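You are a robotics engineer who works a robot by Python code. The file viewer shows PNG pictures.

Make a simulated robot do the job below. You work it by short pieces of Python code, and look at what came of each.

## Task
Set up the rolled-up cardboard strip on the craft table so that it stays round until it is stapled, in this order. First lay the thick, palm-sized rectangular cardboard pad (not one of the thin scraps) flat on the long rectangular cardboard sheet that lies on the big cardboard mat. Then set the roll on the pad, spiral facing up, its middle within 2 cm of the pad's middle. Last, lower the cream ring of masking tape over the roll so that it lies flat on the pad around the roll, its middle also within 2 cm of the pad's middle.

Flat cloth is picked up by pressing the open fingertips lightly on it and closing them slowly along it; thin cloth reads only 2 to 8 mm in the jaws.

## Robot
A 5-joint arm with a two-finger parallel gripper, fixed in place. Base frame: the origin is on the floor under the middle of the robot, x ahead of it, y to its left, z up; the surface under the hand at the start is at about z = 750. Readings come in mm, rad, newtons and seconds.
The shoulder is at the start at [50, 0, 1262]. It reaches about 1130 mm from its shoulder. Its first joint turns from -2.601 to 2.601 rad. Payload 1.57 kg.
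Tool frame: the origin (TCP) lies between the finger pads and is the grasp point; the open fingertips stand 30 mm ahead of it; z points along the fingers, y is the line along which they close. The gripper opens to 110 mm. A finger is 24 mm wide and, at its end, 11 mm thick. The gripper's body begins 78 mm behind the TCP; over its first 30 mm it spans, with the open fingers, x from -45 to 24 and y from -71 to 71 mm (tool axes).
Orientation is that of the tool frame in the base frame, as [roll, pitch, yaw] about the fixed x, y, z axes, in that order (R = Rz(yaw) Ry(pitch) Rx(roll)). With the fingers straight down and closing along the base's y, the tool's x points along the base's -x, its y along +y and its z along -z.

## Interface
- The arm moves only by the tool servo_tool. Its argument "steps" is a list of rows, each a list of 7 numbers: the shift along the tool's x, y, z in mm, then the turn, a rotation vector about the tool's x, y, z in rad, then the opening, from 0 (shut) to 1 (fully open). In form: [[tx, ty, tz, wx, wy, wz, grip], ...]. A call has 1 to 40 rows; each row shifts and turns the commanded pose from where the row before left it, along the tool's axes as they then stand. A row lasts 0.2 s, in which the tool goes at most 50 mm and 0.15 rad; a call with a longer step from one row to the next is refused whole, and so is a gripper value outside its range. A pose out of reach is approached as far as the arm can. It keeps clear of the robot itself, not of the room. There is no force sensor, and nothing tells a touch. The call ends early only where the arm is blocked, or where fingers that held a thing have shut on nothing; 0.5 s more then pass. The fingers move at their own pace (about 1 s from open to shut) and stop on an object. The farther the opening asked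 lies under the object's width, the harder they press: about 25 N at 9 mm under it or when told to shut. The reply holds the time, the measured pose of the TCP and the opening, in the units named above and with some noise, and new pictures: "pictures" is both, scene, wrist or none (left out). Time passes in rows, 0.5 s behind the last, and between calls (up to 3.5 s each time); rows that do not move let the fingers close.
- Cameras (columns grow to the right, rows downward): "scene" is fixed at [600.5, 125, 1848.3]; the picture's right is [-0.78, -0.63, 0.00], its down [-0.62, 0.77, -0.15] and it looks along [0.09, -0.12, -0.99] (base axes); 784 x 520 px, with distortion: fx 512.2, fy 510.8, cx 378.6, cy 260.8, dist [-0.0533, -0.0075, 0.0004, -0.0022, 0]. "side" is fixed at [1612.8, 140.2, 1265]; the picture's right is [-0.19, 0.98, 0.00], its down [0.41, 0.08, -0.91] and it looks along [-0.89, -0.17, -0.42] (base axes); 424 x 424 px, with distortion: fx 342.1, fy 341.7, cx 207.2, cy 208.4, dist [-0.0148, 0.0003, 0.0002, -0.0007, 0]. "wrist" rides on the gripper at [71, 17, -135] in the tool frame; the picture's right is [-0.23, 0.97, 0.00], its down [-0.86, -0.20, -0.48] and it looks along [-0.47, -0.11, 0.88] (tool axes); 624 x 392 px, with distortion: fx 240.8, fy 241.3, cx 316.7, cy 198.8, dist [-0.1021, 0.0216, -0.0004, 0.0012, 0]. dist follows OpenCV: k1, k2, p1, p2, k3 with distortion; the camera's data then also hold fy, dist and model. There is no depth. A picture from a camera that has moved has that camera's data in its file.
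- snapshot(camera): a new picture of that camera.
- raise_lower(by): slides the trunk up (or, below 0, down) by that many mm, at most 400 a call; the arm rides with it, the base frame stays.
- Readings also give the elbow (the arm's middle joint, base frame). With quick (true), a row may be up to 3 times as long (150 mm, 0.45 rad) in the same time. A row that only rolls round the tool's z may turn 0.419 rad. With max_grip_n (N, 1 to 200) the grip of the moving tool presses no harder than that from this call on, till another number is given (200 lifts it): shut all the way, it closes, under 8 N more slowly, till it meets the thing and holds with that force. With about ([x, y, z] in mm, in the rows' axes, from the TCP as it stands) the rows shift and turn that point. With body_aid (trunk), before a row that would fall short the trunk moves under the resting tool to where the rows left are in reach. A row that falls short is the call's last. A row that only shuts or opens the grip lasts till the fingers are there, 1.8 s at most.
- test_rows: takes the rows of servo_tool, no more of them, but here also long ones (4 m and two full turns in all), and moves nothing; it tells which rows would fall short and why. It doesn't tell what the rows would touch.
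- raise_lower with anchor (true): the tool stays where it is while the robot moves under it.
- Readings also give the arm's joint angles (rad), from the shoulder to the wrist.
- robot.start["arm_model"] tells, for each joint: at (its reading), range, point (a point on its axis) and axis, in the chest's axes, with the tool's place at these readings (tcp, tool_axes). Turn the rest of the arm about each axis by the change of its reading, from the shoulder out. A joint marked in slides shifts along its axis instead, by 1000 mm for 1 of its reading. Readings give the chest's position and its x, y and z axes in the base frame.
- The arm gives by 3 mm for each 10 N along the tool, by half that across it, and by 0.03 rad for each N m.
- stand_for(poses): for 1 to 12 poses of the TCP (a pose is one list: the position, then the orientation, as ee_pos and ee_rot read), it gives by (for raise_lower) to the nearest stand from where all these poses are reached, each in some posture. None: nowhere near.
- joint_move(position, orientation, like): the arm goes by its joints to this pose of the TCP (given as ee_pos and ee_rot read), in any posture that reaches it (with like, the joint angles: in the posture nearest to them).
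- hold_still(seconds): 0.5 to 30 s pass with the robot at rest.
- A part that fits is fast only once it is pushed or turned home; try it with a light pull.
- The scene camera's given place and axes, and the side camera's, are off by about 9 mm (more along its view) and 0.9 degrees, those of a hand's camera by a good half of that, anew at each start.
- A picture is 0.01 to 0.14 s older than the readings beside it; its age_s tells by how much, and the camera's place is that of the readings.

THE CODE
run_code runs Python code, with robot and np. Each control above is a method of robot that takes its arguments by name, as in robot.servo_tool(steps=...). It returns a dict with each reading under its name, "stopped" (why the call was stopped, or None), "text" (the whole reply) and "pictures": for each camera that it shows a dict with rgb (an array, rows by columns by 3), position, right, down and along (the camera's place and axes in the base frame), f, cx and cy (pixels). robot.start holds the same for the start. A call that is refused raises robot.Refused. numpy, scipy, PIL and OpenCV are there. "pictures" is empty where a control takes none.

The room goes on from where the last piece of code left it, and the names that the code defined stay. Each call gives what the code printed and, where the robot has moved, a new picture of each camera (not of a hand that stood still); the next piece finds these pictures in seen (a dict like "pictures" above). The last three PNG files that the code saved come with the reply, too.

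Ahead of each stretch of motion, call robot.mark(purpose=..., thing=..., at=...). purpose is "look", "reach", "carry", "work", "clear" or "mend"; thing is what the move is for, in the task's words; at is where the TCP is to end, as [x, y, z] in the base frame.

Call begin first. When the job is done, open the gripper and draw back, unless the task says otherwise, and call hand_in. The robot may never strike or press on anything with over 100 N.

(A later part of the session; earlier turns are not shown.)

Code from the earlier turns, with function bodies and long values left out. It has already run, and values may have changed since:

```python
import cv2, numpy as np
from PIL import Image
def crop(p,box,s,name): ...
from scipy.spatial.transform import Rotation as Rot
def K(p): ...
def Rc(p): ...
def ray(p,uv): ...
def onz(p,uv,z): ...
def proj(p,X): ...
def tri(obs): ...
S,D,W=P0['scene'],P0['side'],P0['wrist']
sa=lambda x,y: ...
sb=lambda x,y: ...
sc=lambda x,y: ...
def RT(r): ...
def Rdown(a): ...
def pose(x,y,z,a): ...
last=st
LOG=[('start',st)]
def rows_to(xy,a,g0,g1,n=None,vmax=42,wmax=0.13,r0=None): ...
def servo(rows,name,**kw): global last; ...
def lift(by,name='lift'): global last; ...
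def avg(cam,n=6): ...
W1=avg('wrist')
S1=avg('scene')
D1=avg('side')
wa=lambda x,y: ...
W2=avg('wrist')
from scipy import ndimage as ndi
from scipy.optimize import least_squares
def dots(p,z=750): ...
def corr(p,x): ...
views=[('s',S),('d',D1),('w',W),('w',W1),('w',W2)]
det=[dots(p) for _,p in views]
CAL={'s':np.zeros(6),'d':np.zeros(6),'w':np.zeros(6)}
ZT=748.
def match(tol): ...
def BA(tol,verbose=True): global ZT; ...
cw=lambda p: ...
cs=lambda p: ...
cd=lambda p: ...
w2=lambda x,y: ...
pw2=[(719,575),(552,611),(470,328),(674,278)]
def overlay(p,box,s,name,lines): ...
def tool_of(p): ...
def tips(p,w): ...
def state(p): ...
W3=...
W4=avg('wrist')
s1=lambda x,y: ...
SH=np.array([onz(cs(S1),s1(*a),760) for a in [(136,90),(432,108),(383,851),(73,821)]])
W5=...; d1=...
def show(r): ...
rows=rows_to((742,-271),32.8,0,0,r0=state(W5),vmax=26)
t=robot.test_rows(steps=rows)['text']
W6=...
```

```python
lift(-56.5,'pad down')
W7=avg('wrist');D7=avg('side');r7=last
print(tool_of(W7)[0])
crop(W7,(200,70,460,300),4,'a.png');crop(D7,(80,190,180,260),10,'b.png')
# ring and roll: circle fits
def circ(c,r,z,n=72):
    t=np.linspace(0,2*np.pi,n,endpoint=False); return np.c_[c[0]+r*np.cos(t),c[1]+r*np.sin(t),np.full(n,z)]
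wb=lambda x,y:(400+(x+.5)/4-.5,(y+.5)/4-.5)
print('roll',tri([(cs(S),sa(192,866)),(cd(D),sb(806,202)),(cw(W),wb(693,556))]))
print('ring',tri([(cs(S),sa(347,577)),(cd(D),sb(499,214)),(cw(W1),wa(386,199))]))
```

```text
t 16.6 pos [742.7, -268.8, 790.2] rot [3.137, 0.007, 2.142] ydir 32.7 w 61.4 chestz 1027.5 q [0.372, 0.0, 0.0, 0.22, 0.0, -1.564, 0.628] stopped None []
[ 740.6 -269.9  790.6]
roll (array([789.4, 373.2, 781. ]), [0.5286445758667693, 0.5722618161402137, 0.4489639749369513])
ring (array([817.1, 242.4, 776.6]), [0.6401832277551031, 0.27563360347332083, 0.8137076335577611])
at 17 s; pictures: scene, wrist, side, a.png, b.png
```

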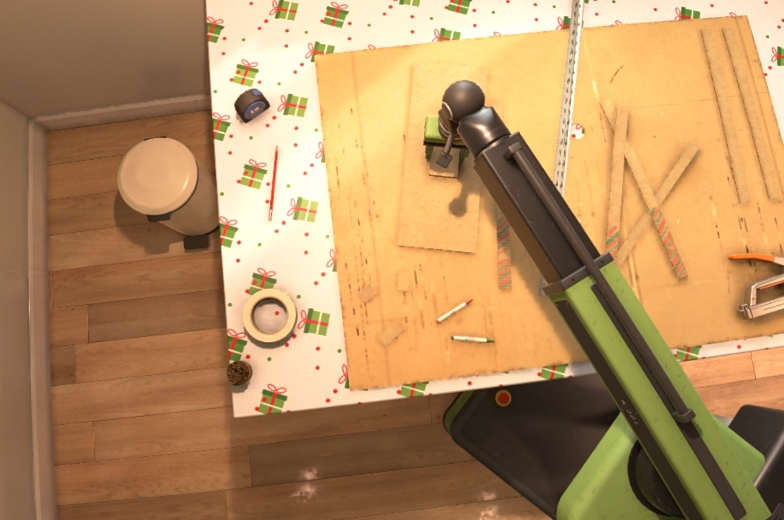

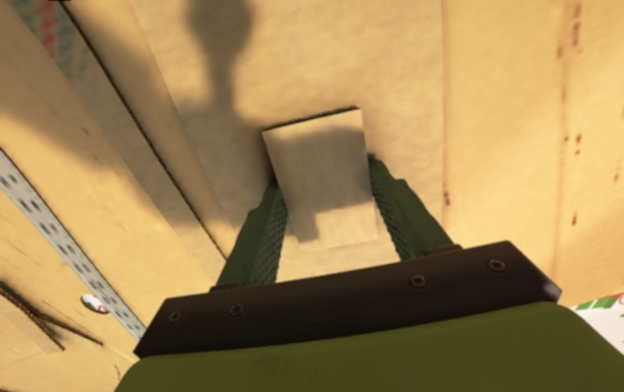

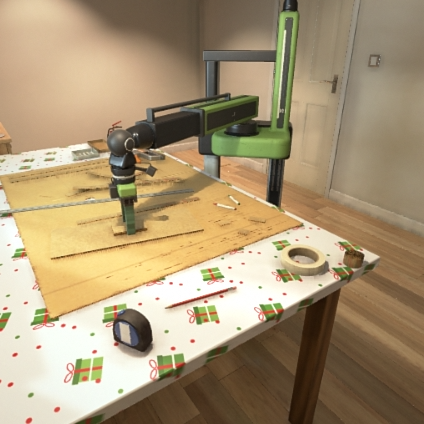

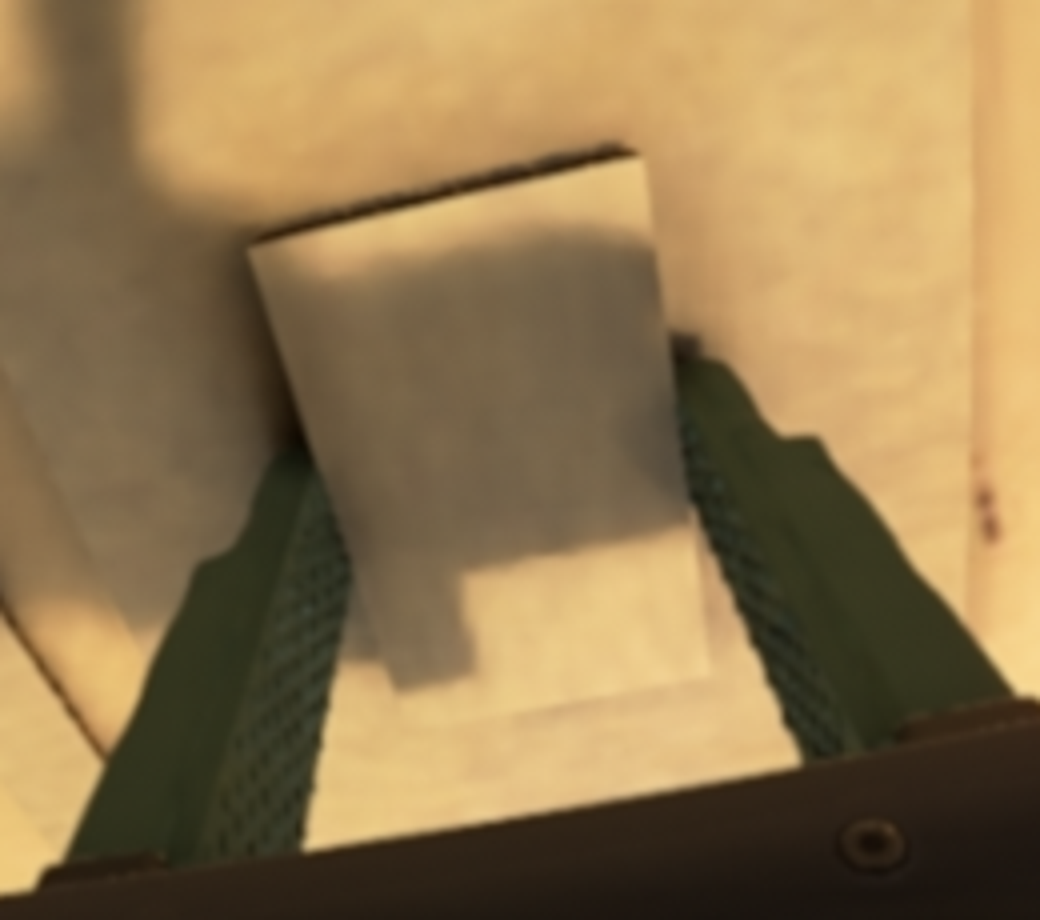

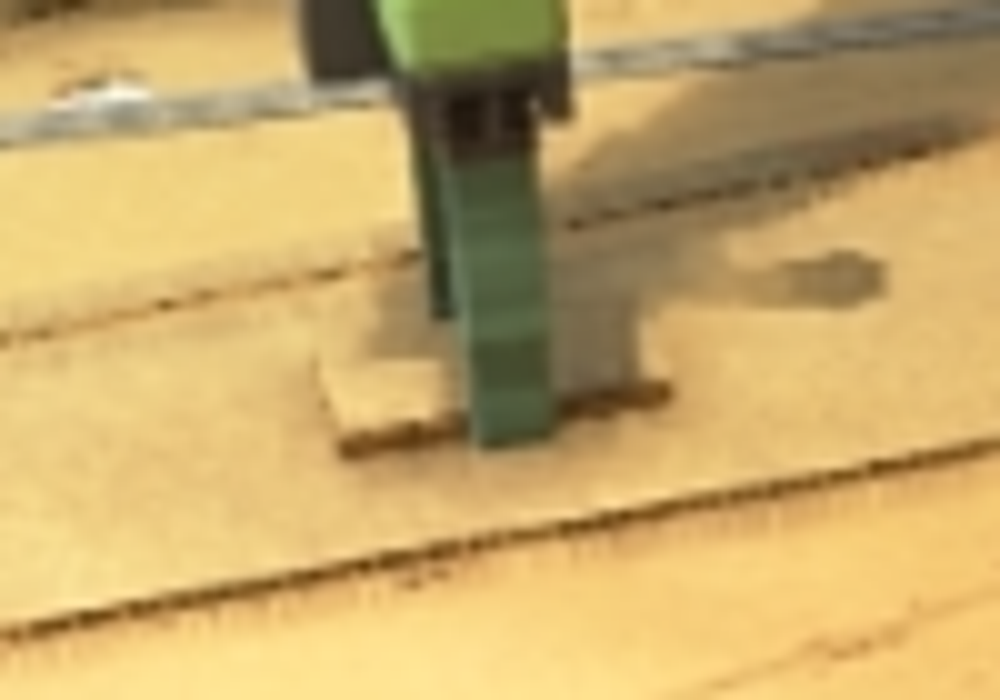

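```python
robot.mark(purpose='clear',thing='cardboard pad',at=[742,-270,850])
servo([[0,0,0,0,0,0,0.74]],'release pad')
lift(60,'clear pad')
W8=avg('wrist');r8=last
print(tool_of(W8)[0],state(W8)['ee_rot'])
rows=rows_to((789.4,373.2),32.8,0.74,0.74,r0=state(W8),vmax=30)
print(len(rows),robot.test_rows(steps=rows)['text'])
tot=np.sum(rows,0)
for d in ([0,0],[tot[0],tot[1]],[-100,120],[100,-150]):
    for dz in (20,-20):
        print(d,dz,robot.test_rows(steps=[[float(d[0]),float(d[1]),0,0,0,0,.74],[0,0,dz,0,0,0,.74]])['text'][:130])
```

```text
t 17.6 pos [740.3, -270.1, 788.6] rot [3.14, 0.0, 2.142] ydir 32.7 w 68.2 chestz 1027.5 q [0.372, 0.0, 0.0, 0.223, 0.0, -1.573, 0.628] stopped stopped in row 1: the arm was blocked; the commanded pose is now the measured one ['stopped in row 1: the arm was blocked; the commanded pose is now the measured one']
t 18.8 pos [740.9, -268.7, 850.1] rot [3.139, 0.0, 2.142] ydir 32.7 w 65.7 chestz 1087.3 q [0.372, 0.0, 0.0, 0.222, 0.002, -1.569, 0.628] stopped None []
[ 741.4 -269.1  849.5] [np.float64(3.137961522206904), np.float64(0.0014037511369684452), np.float64(2.1431813586224973)]
29 would fall short: row 16 (row 16: the arm can't take that pose from this posture; short by 10.0 mm and 0.0 rad; another posture of the arm reaches the last pose; with body_aid the robot looks for a place from which the rows are in reach)
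[0, 0] 20 would fall short: row 2 (row 2: the arm can't take that pose from this posture; short by 20.0 mm and 0.0 rad; no clear posture rea
[0, 0] -20 would fall short: row 2 (row 2: the arm can't take that pose from this posture; short by 20.0 mm and 0.0 rad; no clear posture rea
[np.float64(513.8866460817547), np.float64(388.2736193486215)] 20 would fall short: row 2 (row 2: the arm can't take that pose from this posture; short by 18.0 mm and 0.0 rad; no clear posture rea
[np.float64(513.8866460817547), np.float64(388.2736193486215)] -20 would fall short: row 2 (row 2: the arm can't take that pose from this posture; short by 22.0 mm and 0.0 rad; no clear posture rea
[-100, 120] 20 would fall short: row 2 (row 2: joint 2 at its end (1 is at the shoulder); short by 20.0 mm and 0.0 rad; no clear posture reaches 
[-100, 120] -20 would fall short: row 2 (row 2: joint 2 at its end (1 is at the shoulder); short by 20.0 mm and 0.0 rad; no clear posture reaches 
[100, -150] 20 would fall short: row 2 (row 2: the arm can't take that pose from this posture; short by 21.0 mm and 0.0 rad; no clear posture rea
[100, -150] -20 would fall short: row 2 (row 2: the arm can't take that pose from this posture; short by 19.0 mm and 0.0 rad; no clear posture rea
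at 19 s; pictures: scene, wrist, side
```

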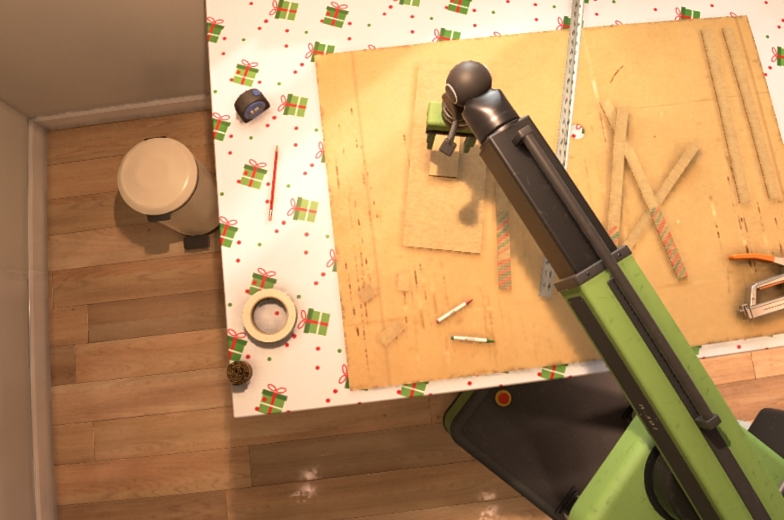

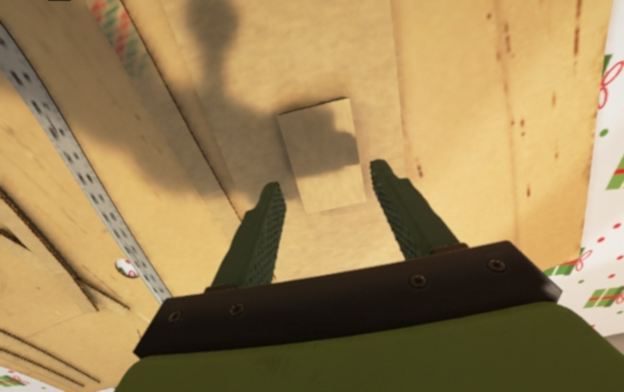

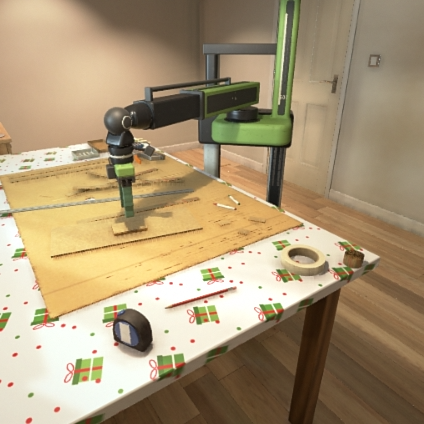

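```python
S8=avg('scene');D8=avg('side')
print(LOG[-2][1]['text'])
def gray(p): return ndi.gaussian_filter(np.log(p['rgb'].astype(float).mean(2)+10),0.8)
def hp(p): g=gray(p); return g-ndi.gaussian_filter(g,6)
def align(pa,pb,boxes,z):
    # position offset of pb (base axes) that makes plane z look as in pa; boxes are in pb
    qa,qb=cw(pa),cw(pb); uv=np.array([(u,v) for b in boxes for u in range(b[0],b[2],2) for v in range(b[1],b[3],2)],float)
    n=cv2.undistortPointsIter(uv[:,None],K(qb),np.array(qb['dist']),None,None,(3,100,1e-10))[:,0]; d=np.c_[n,np.ones(len(n))]@Rc(qb).T
    Ia,Ib=hp(pa),hp(pb); vb=ndi.map_coordinates(Ib,uv.T[::-1],order=1)
    def f(x):
        o=qb['position']+x; X=o+d*((z-o[2])/d[:,2])[:,None]
        return ndi.map_coordinates(Ia,proj(qa,X).T[::-1],order=1)-vb
    best=min([least_squares(f,[.1,.1,dz],diff_step=None,loss='soft_l1',f_scale=0.02) for dz in (-3,.1,3,6,9)],key=lambda s:s.cost)
    return best.x,np.corrcoef(best.fun+vb,vb)[0,1]
bx=[(460,5,615,230),(5,190,110,370)]
print('W7 vs W6',align(W6,W7,bx,757));print('W7 vs W8',align(W8,W7,bx,757));print('W8 vs W6',align(W6,W8,[(430,5,575,230),(5,120,110,370)],757))
bx=[(10,150,150,280),(110,140,220,200)]
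print('W3 vs W2',align(W2,W3,bx[1:]+[(5,80,90,135)],752.8),'W3 vs W4',align(W4,W3,bx[1:]+[(5,80,90,135)],752.8))
crop(W8,(230,70,430,250),5,'a.png');crop(D8,(80,190,180,260),10,'b.png')
Image.fromarray(np.hstack([np.array(Image.fromarray(p['rgb']).crop((380,40,540,300)).resize((640,1040),Image.BICUBIC)) for p in (S1,S8)])).save('c.png')
```

```text
clock: 17.6
ee_pos: [740.3, -270.1, 788.6]
ee_rot: [3.14, 0.0, 2.142]
gripper_width: 68.2
joint angles: [0.372, 0.0, 0.0, 0.223, 0.0, -1.573, 0.628]
elbow: [648.4, -233.3, 1027.9]
joints allow a turn about the tool's z of: [2.269, -3.491]
trunk travel left (down, up): [-523.0, 447.0]
chest position: [-0.3, 0.2, 1027.5]
chest axes: [[1.0, 0.0, 0.0004], [0.0, 1.0, 0.0], [-0.0004, 0.0, 1.0]]
stopped in row 1: the arm was blocked; the commanded pose is now the measured one
W7 vs W6 (array([0.5, 0.3, 0.2]), np.float64(0.8043489605187466))
W7 vs W8 (array([ 1.5,  1. , -0.6]), np.float64(0.7852011051313064))
W8 vs W6 (array([-1.2, -0.5,  1.2]), np.float64(0.9026004477670807))
W3 vs W2 (array([-0.1, -0.2, -0.5]), np.float64(0.9225812435580557)) W3 vs W4 (array([-0.7,  0.8, -0.3]), np.float64(0.9273591857251038))
at 19 s; pictures: a.png, b.png, c.png
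```

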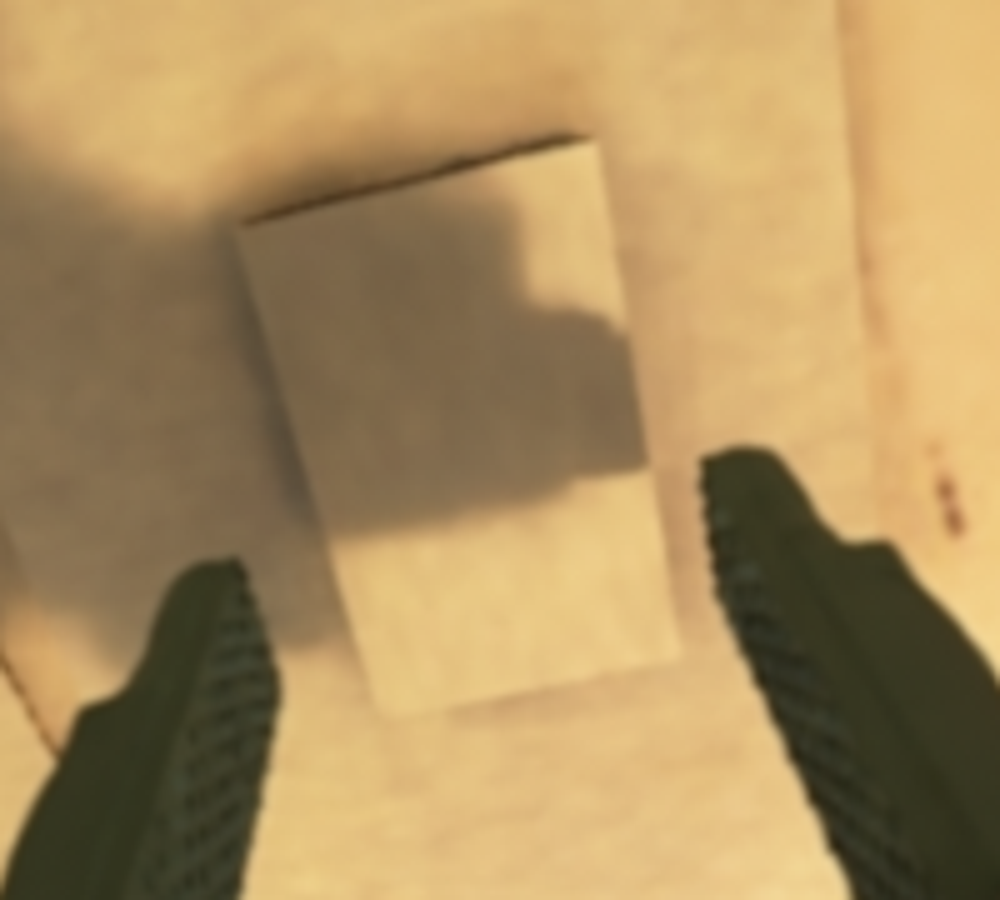

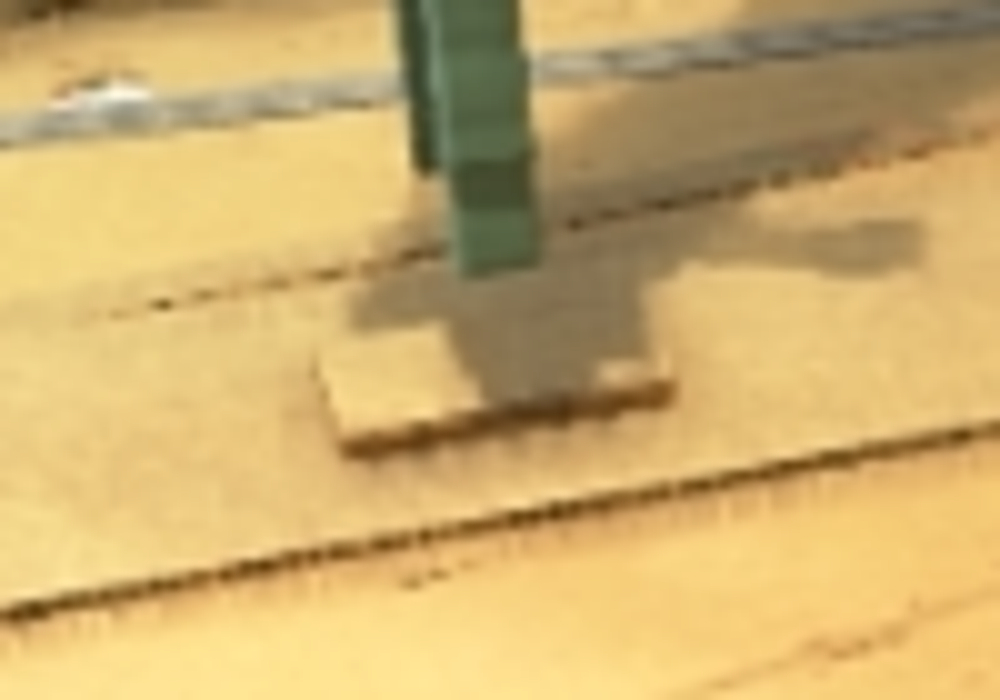

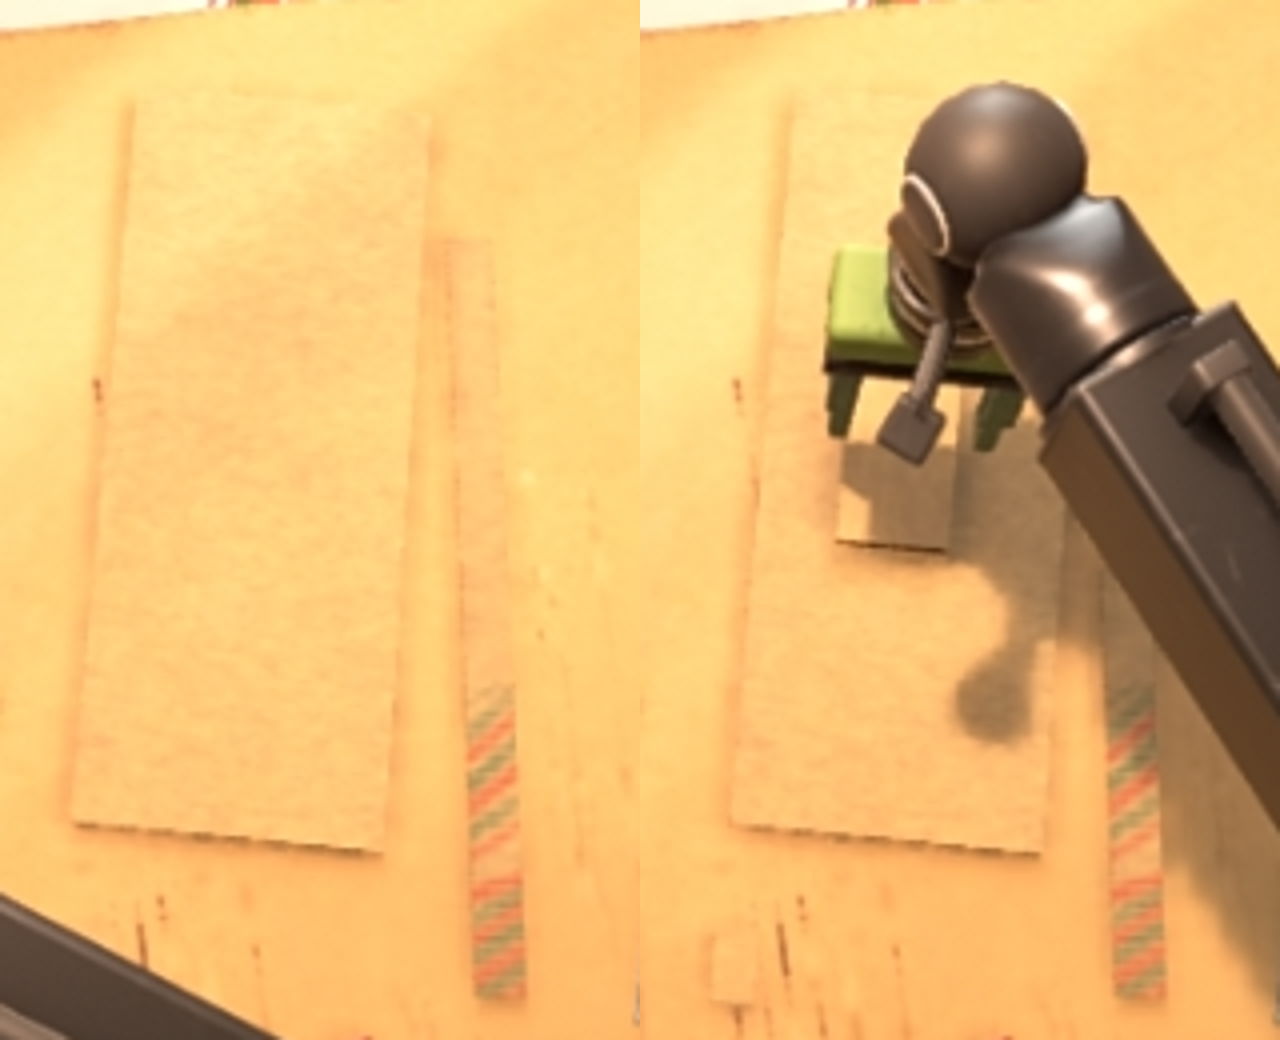

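```python
for n,r in LOG: print(n,r['chest axes'][0],r['chest position'],r['elbow'],r['ee_pos'],r['trunk travel left (down, up)'])
w8=lambda x,y:(230+(x+.5)/5-.5,70+(y+.5)/5-.5)
for z in (767,769,771):
    Q=np.array([onz(cw(W8),w8(*a),z) for a in [(682,655),(381,721),(235,228),(596,139)]]);print(z,Q.mean(0),np.linalg.norm(Q-np.roll(Q,1,0),axis=1))
for z in (758,760,762):
    Q=np.array([onz(cw(W2),w2(*a),z) for a in pw2]);print(z,Q.mean(0),np.linalg.norm(Q-np.roll(Q,1,0),axis=1))
w4=lambda x,y:(200+(x+.5)/4-.5,70+(y+.5)/4-.5)
for dz in (18,20,22,24):
    Q=np.array([onz(cw(W4),w4(*a),845.5-dz) for a in [(709,673),(407,733),(250,247),(640,155)]]);print(dz,Q.mean(0),np.linalg.norm(Q-np.roll(Q,1,0),axis=1))
overlay(cs(S),(220,280,310,400),8,'a.png',[circ((817.1,242.4),57,776.6),circ((817.1,242.4),38,776.6),circ((789.4,373.2),24.5,781)])
overlay(cd(D1),(270,235,380,285),10,'b.png',[circ((817.1,242.4),57,776.6),circ((817.1,242.4),57,ZT),circ((817.1,242.4),38,776.6),circ((789.4,373.2),24.5,781),circ((789.4,373.2),24.5,ZT)])
```

```text
start [1.0, 0.0, 0.0001] [0.6, -1.1, 1262.4] [579.3, -41.2, 1259.9] [678.0, -47.1, 1022.9] [-757.0, 213.0]
above pad [1.0, 0.0, 0.0] [0.7, -1.1, 1262.4] [829.0, 144.0, 1265.5] [927.3, 159.0, 1024.2] [-757.0, 213.0]
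low over pad [1.0, 0.0, 0.0001] [-0.9, 0.4, 1093.6] [831.1, 141.3, 1093.0] [927.6, 160.7, 855.1] [-587.0, 383.0]
centre pad [1.0, 0.0, 0.0] [-0.9, 0.5, 1093.6] [835.0, 147.6, 1089.9] [931.6, 163.8, 854.3] [-587.0, 383.0]
at pad [1.0, 0.0, 0.0001] [0.7, -0.3, 1019.1] [835.5, 144.0, 1018.9] [932.1, 164.3, 781.6] [-514.0, 456.0]
grip pad [1.0, 0.0, 0.0] [0.8, -0.3, 1019.1] [835.5, 144.0, 1018.9] [932.0, 162.9, 780.5] [-514.0, 456.0]
pad up [1.0, 0.0, 0.0] [0.1, 0.1, 1083.7] [833.9, 147.8, 1082.2] [932.4, 162.7, 845.8] [-579.0, 391.0]
pad over sheet [1.0, 0.0, 0.0001] [0.0, -0.0, 1083.6] [682.0, -164.5, 1084.7] [779.4, -190.1, 846.3] [-579.0, 391.0]
pad over sheet [1.0, 0.0, 0.0001] [0.0, -0.0, 1083.6] [647.6, -232.3, 1083.8] [741.1, -269.8, 845.3] [-579.0, 391.0]
pad down [1.0, 0.0, 0.001] [-0.8, 0.5, 1027.5] [647.2, -233.7, 1027.1] [742.7, -268.8, 790.2] [-522.0, 448.0]
release pad [1.0, 0.0, 0.0004] [-0.3, 0.2, 1027.5] [648.4, -233.3, 1027.9] [740.3, -270.1, 788.6] [-523.0, 447.0]
clear pad [1.0, 0.0, 0.0001] [-0.5, -0.1, 1087.3] [648.0, -232.1, 1087.4] [740.9, -268.7, 850.1] [-583.0, 387.0]
767 [ 744.1 -270.9  767. ] [102.1  64.1 103.1  63.5]
769 [ 743.8 -270.2  769. ] [101.1  63.5 102.2  62.9]
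771 [ 743.5 -269.6  771. ] [100.2  62.9 101.2  62.3]
758 [935.1 162.6 758. ] [101.3  61.5 101.9  62.8]
760 [934.9 163.2 760. ] [100.4  61.  101.   62.3]
762 [934.6 163.8 762. ] [ 99.5  60.4 100.1  61.7]
18 [930.5 162.4 827.5] [ 99.4  62.  100.7  61.5]
20 [930.8 161.4 825.5] [100.7  62.8 102.   62.3]
22 [931.1 160.4 823.5] [102.   63.6 103.3  63.1]
24 [931.4 159.5 821.5] [103.3  64.4 104.7  63.9]
at 19 s; pictures: a.png, b.png
```

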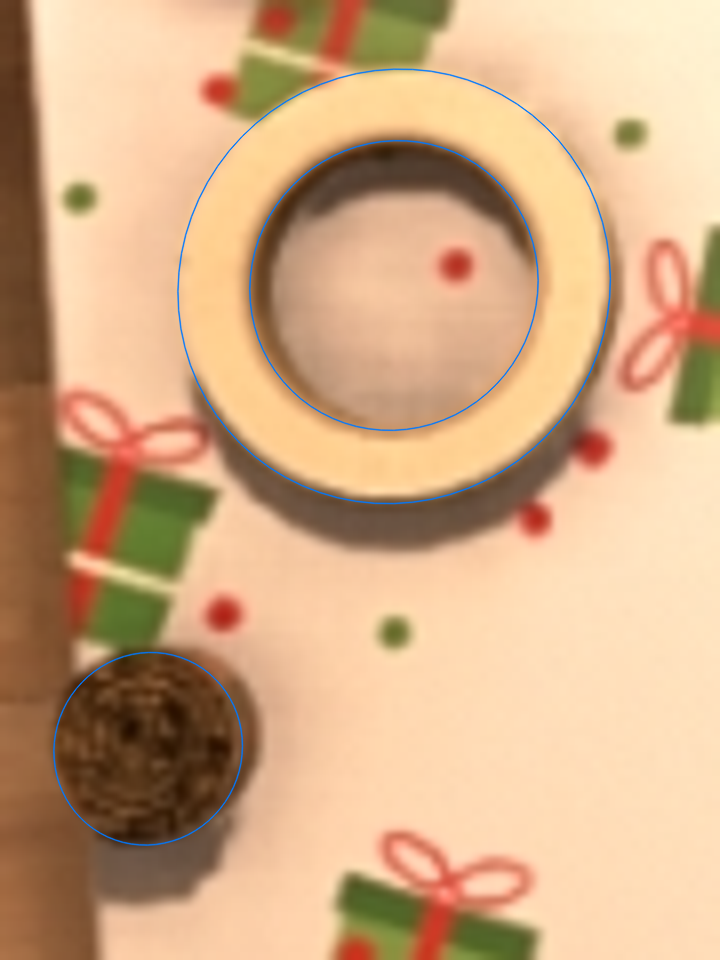

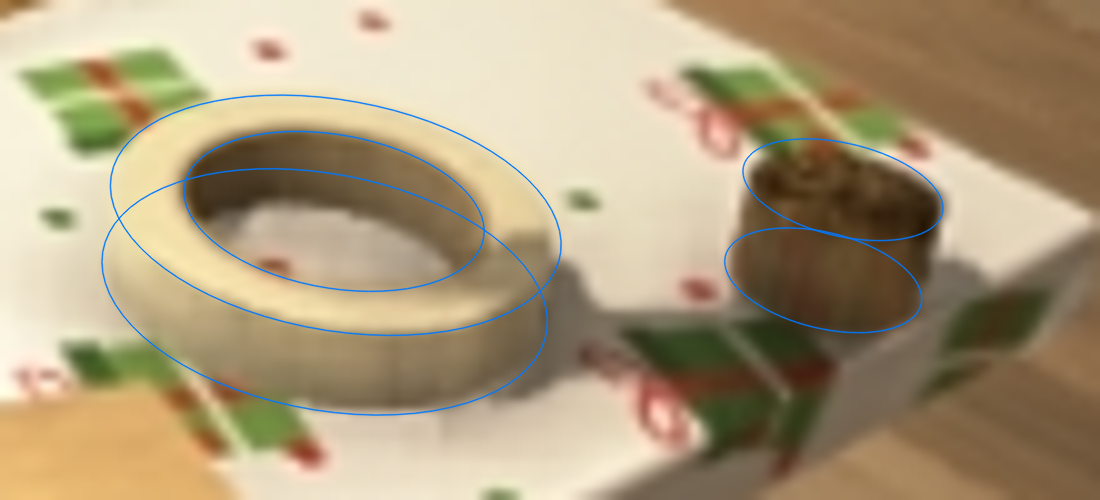

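```python
def rows3(xy,a,g0,g1,p0,R0,n=None,vmax=40,wmax=0.13,dz=0.,level=True):
    Rt=Rdown(a) if level else Rot.from_euler('z',a-np.degrees(np.arctan2(R0[1,1],R0[0,1])),degrees=True).as_matrix()@R0
    w=Rot.from_matrix(R0.T@Rt).as_rotvec(); d=np.r_[np.array(xy,float)-np.array(p0)[:2],dz]
    def prof(n):
        t=(np.arange(n)+.5)/n; v=np.minimum(1,np.minimum(t,1-t)/0.2); return v/v.sum()
    if n is None:
        n=1
        while prof(n).max()*np.linalg.norm(d)>vmax or prof(n).max()*np.linalg.norm(w)>wmax: n+=1
    rows=[];s=0
    for v in prof(n):
        t=(R0@Rot.from_rotvec(w*s).as_matrix()).T@(d*v); s+=v
        rows.append([float(x) for x in np.r_[t,w*v,np.clip(g0+(g1-g0)*min(1,2*s),0,1)]])
    return rows
def plan(xy,a,g0,g1,p0=None,**kw):
    if p0 is None: p0=last['ee_pos']
    ok=[]
    for dz in np.arange(-2,2.01,0.5):
        if 'every row' in robot.test_rows(steps=rows3(xy,a,g0,g1,p0,RT(last),dz=dz,**kw))['text']: ok.append(dz)
    print('ok dz',ok)
    return rows3(xy,a,g0,g1,p0,RT(last),dz=float(np.median(ok)),**kw) if ok else None
def show(r):
    R=RT(r)
    print('t',r['clock'],'pos',r['ee_pos'],'rot',r['ee_rot'],'ydir %.1f'%np.degrees(np.arctan2(R[1,1],R[0,1])),'w',r['gripper_width'],'chest tilt',r['chest axes'][2][:2],'q',r['joint angles'],[l for l in r['text'].split('\n') if not l.startswith(('clock','ee_','gripper_w','joint','elbow','chest','trunk travel'))])
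rows=plan((789.4,373.2),32.8,0.72,0.72)
if rows:
    robot.mark(purpose='reach',thing='cardboard roll',at=[789,373,787])
    servo(rows,'over roll')
    W9=avg('wrist');r9=last;print(tool_of(W9)[0])
    overlay(cw(W9),(200,60,460,260),4,'a.png',[circ((789.4,373.2),24.5,781)])
```

```text
ok dz [np.float64(-2.0), np.float64(-1.5), np.float64(-1.0), np.float64(-0.5)]
t 22.9 pos [786.0, 309.6, 849.0] rot [3.139, 0.002, 2.142] ydir 32.7 w 79.7 chest tilt [-0.0001, 0.0001] q [-0.401, 0.0, 0.0, 0.278, -0.002, -1.569, 1.401] ["out of reach, approached as far as the arm can: row 18 (row 18: the arm can't take that pose from this posture; short by 21.0 mm and 0.0 rad)"]
[783.5 310.5 850.2]
at 23 s; pictures: scene, wrist, side, a.png
```

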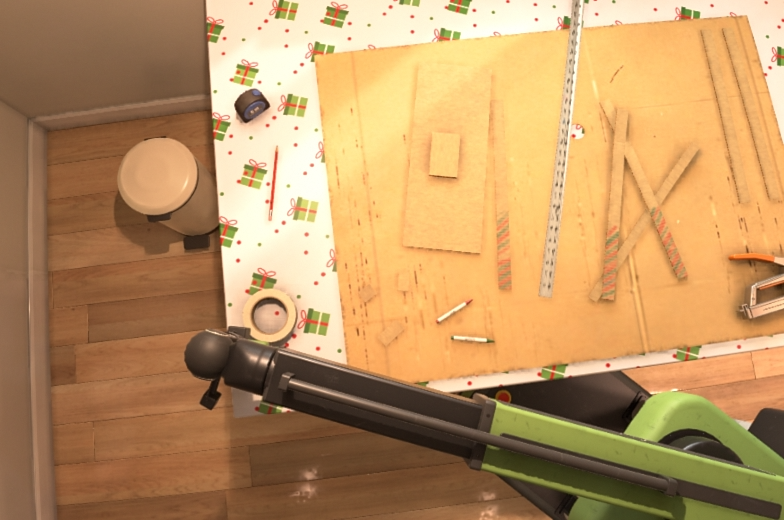

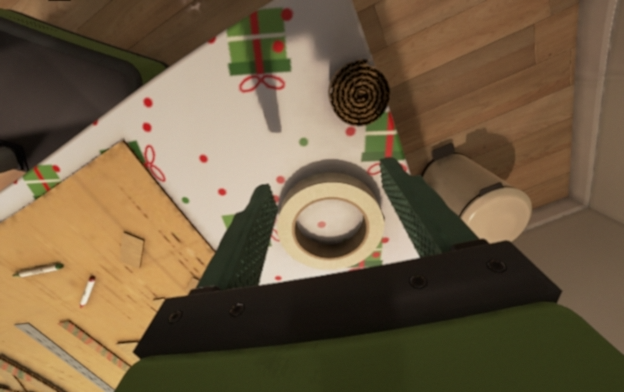

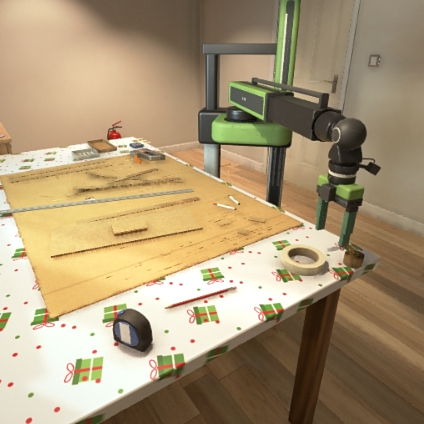

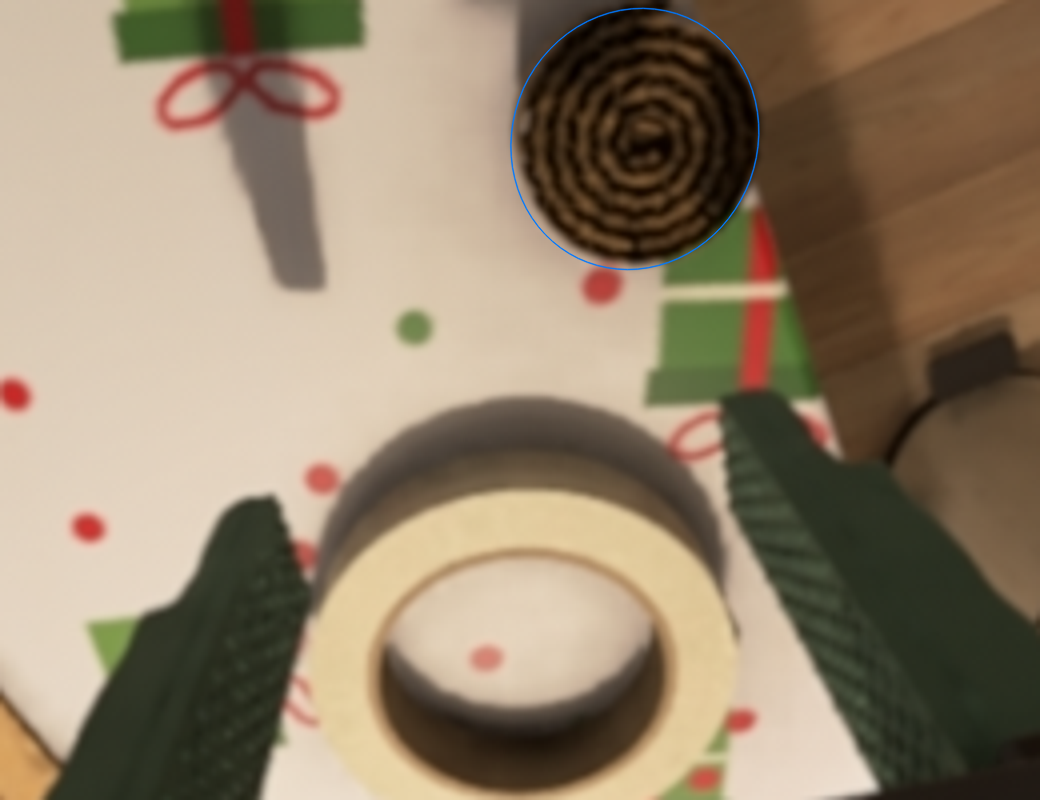

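```python
S9=avg('scene');D9=avg('side')
import inspect
views.append(('w',W9));det.append(dots(cw(W9)))
views.append(('w',W8));det.append(dots(cw(W8)))
def BA(tol,verbose=True):
    global ZT,PV
    cl=match(tol); wv=[i for i,(k,p) in enumerate(views) if k=='w']
    nb=19+6*len(wv)
    x0=np.r_[CAL['s'],CAL['d'],CAL['w'],ZT,np.zeros(6*len(wv)),np.array([np.mean(C['X'],0) for C in cl]).ravel()]
    obs=[[(j,C['uv'][C['v'].index(vi)]) for j,C in enumerate(cl) if vi in C['v']] for vi in range(len(views))]
    def f(x):
        c={'s':x[:6],'d':x[6:12],'w':x[12:18]}; X=np.c_[x[nb:].reshape(-1,2),np.full(len(cl),x[18])]; res=[]
        for vi,(k,p) in enumerate(views):
            if not obs[vi]: continue
            cc=c[k]+(x[19+6*wv.index(vi):25+6*wv.index(vi)] if k=='w' else 0)
            e=(proj(corr(p,cc),X[[j for j,_ in obs[vi]]])-np.array([u for _,u in obs[vi]])).ravel()/0.15
            res.append(np.sign(e)*np.sqrt(9*np.log1p(e*e/9)))
        res+= [x[:6]/[7,7,12,.012,.012,.012],x[6:12]/[7,7,12,.012,.012,.012],x[12:18]/[4,4,6,.007,.007,.007],[(x[18]-750)/.5],x[19:nb]/np.tile([.6,.6,.6,.001,.001,.001],len(wv))]
        return np.concatenate(res)
    s=least_squares(f,x0,x_scale='jac',max_nfev=60); x=s.x
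    CAL.update(s=x[:6],d=x[6:12],w=x[12:18]); ZT=x[18]; PV={id(views[i][1]):x[19+6*j:25+6*j] for j,i in enumerate(wv)}
    sd=np.sqrt(np.diag(np.linalg.pinv(s.jac.T@s.jac)))
    print('n',len(cl),'rms',np.sqrt(np.mean(s.fun**2)),'ZT',ZT,sd[18])
    for i,k in enumerate('sdw'): print(k,CAL[k][:3],CAL[k][3:]*1000,'sd',sd[6*i:6*i+3],sd[6*i+3:6*i+6]*1000)
    print(x[19:nb].reshape(-1,6)*[1,1,1,1000,1000,1000])
BA(5)
cw=lambda p:corr(p,CAL['w']+PV.get(id(p),0))
def ortho(q,c,z,half,s,name=None,lines=[]):
    # top view on plane z: right = +x, up = +y
    g=(np.arange(2*half*s)+.5)/s-half; X,Y=np.meshgrid(c[0]+g,c[1]-g)
    uv=proj(q,np.c_[X.ravel(),Y.ravel(),np.full(X.size,z)]).reshape(*X.shape,2).astype(np.float32)
    im=cv2.remap(q['rgb'],uv[...,0],uv[...,1],cv2.INTER_CUBIC)
    for L in lines:
        L=np.array(L);p=np.c_[(L[:,0]-c[0]+half)*s-.5,(c[1]-L[:,1]+half)*s-.5]
        cv2.polylines(im,[np.round(p*16).astype(np.int32)],True,(0,120,255),1,cv2.LINE_AA,4)
    if name: Image.fromarray(im).save(name)
    return im
Xr=tri([(cs(S),sa(192,866)),(cd(D),sb(806,202)),(cw(W),wb(693,556)),(cw(W9),(200+639.5/4-.5,60+135.5/4-.5))]);print(Xr)
Xg=tri([(cs(S),sa(347,577)),(cd(D),sb(499,214)),(cw(W1),wa(386,199))]);print(Xg)
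Xr=Xr[0];Xg=Xg[0]
Image.fromarray(np.hstack([ortho(q,Xr,Xr[2],40,6,None,[circ(Xr,24,0)]) for q in (cw(W9),cw(W),cd(D1))])).save('a.png')
Image.fromarray(np.hstack([ortho(q,Xg,Xg[2],65,4,None,[circ(Xg,38,0),circ(Xg,56.5,0)]) for q in (cw(W9),cw(W1),cw(W2))])).save('b.png')
overlay(cw(W9),(200,40,460,260),4,'c.png',tips(W9,79.7))
```

```text
n 56 rms 0.6056684490158082 ZT 750.0716972972828 0.4962760894968073
s [-2.9  8.  -2.3] [ 3.2 -8.4 10.9] sd [1.9 1.7 1.4] [1.5 1.5 1.1]
d [-1.3  1.2  9.7] [-1.4  0.4 -2.4] sd [1.2 1.1 1.3] [1.1 1.3 0.7]
w [-5.9 -4.6  3.7] [-2.2  1.7  2.2] sd [0.8 0.7 0.7] [0.7 0.8 1. ]
[[-0.2  0.1 -0.3 -2.  -0.8  1.2]
 [-0.2 -0.  -0.5 -0.   0.2  0.7]
 [-0.4  0.2 -1.   0.3 -1.3  0.2]
 [-0.6 -0.1 -0.5  0.2 -0.1 -0.5]
 [ 0.3  0.9 -1.  -0.1 -0.2 -1. ]
 [ 0.2 -0.7  0.8  1.1  1.1  0.8]
 [ 0.4 -1.1  1.8  0.3  1.4 -2.1]
 [ 0.8  0.7 -0.2 -0.5  0.3  0.3]
 [-0.4 -0.1  0.9  0.6 -0.5  0.5]]
(array([791.1, 374.1, 778.2]), [0.8002124295522065, 0.6085081496062708, 0.5041931644863673, 1.3300551586152387])
(array([818.2, 243. , 773.8]), [0.7228141911645345, 0.3743988533175636, 0.9797605934166144])
at 23 s; pictures: a.png, b.png, c.png
```

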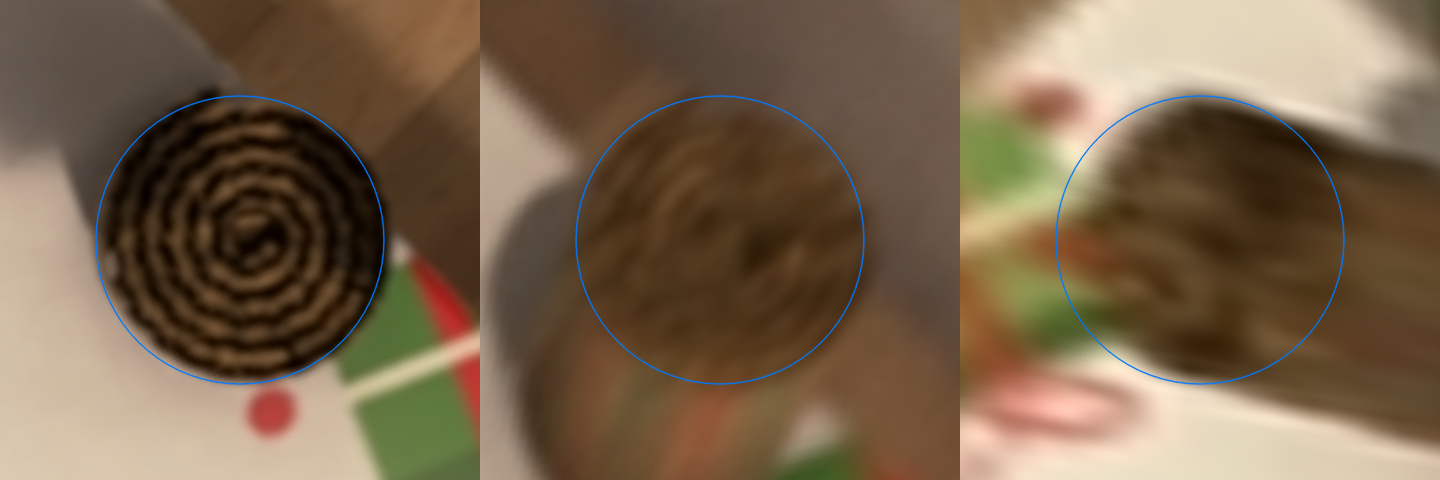

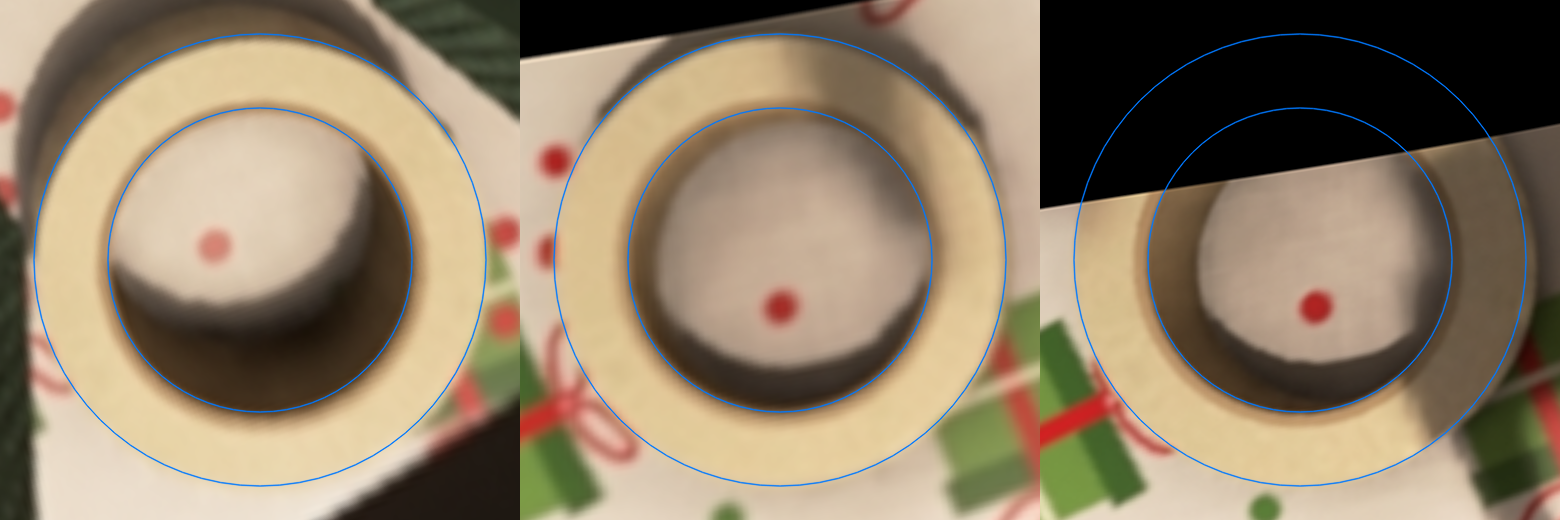

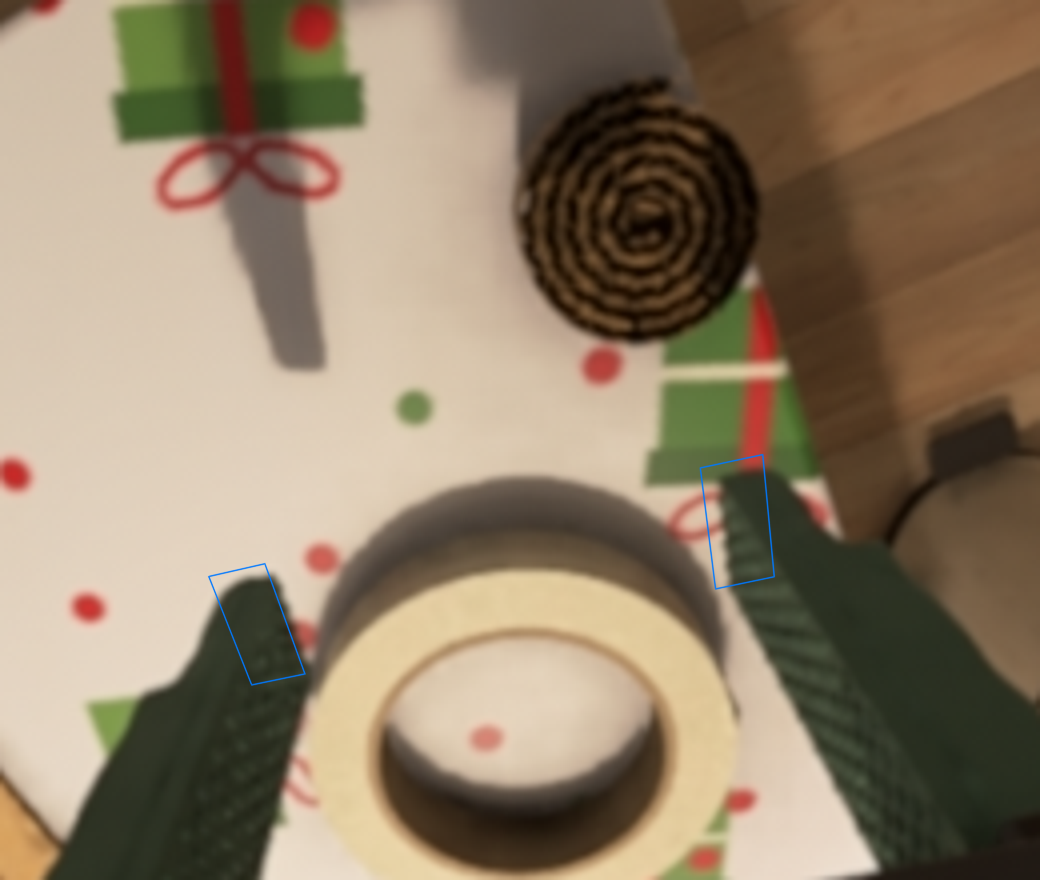

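```python
def plan(xy,a,g0,g1,p0=None,**kw):
    if p0 is None: p0=last['ee_pos']
    ok=[]
    for dz in np.arange(-4,4.01,0.5):
        if 'every row' in robot.test_rows(steps=rows3(xy,a,g0,g1,p0,RT(last),dz=dz,**kw))['text']: ok.append(float(dz))
    print('ok dz',ok)
    return rows3(xy,a,g0,g1,p0,RT(last),dz=float(np.median(ok)),**kw) if ok else None
here=lambda Wp:(tool_of(Wp)[0]+np.array(last['ee_pos']))/2
rows=plan((790.3,373.3),32.8,0.72,0.72,p0=here(W9),vmax=26)
if rows:
    servo(rows,'over roll')
    if np.linalg.norm(np.array(last['ee_pos'][:2])-(790.3,373.3))<4:
        W10=avg('wrist',3)
        lift(-63.5,'at roll')
    W11=avg('wrist');D11=avg('side');r11=last;print(tool_of(W11)[0])
    overlay(cw(W11),(200,70,460,270),4,'a.png',[circ(Xr,24,Xr[2])]);crop(D11,(310,210,400,290),10,'b.png')
```

```text
ok dz [-3.5, -3.0, -2.5, -2.0, -1.5, -1.0, -0.5, 0.0, 0.5, 1.0]
t 24.1 pos [791.5, 375.0, 849.6] rot [3.139, 0.002, 2.142] ydir 32.7 w 79.7 chest tilt [-0.0001, 0.0] q [-0.468, 0.0, 0.0, 0.311, -0.002, -1.569, 1.468] []
t 25.3 pos [790.6, 373.6, 785.3] rot [3.139, 0.0, 2.142] ydir 32.7 w 79.7 chest tilt [-0.0001, 0.0] q [-0.468, 0.0, 0.0, 0.311, 0.0, -1.569, 1.468] []
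[790.3 374.2 786.1]
at 25 s; pictures: scene, wrist, side, a.png, b.png
```

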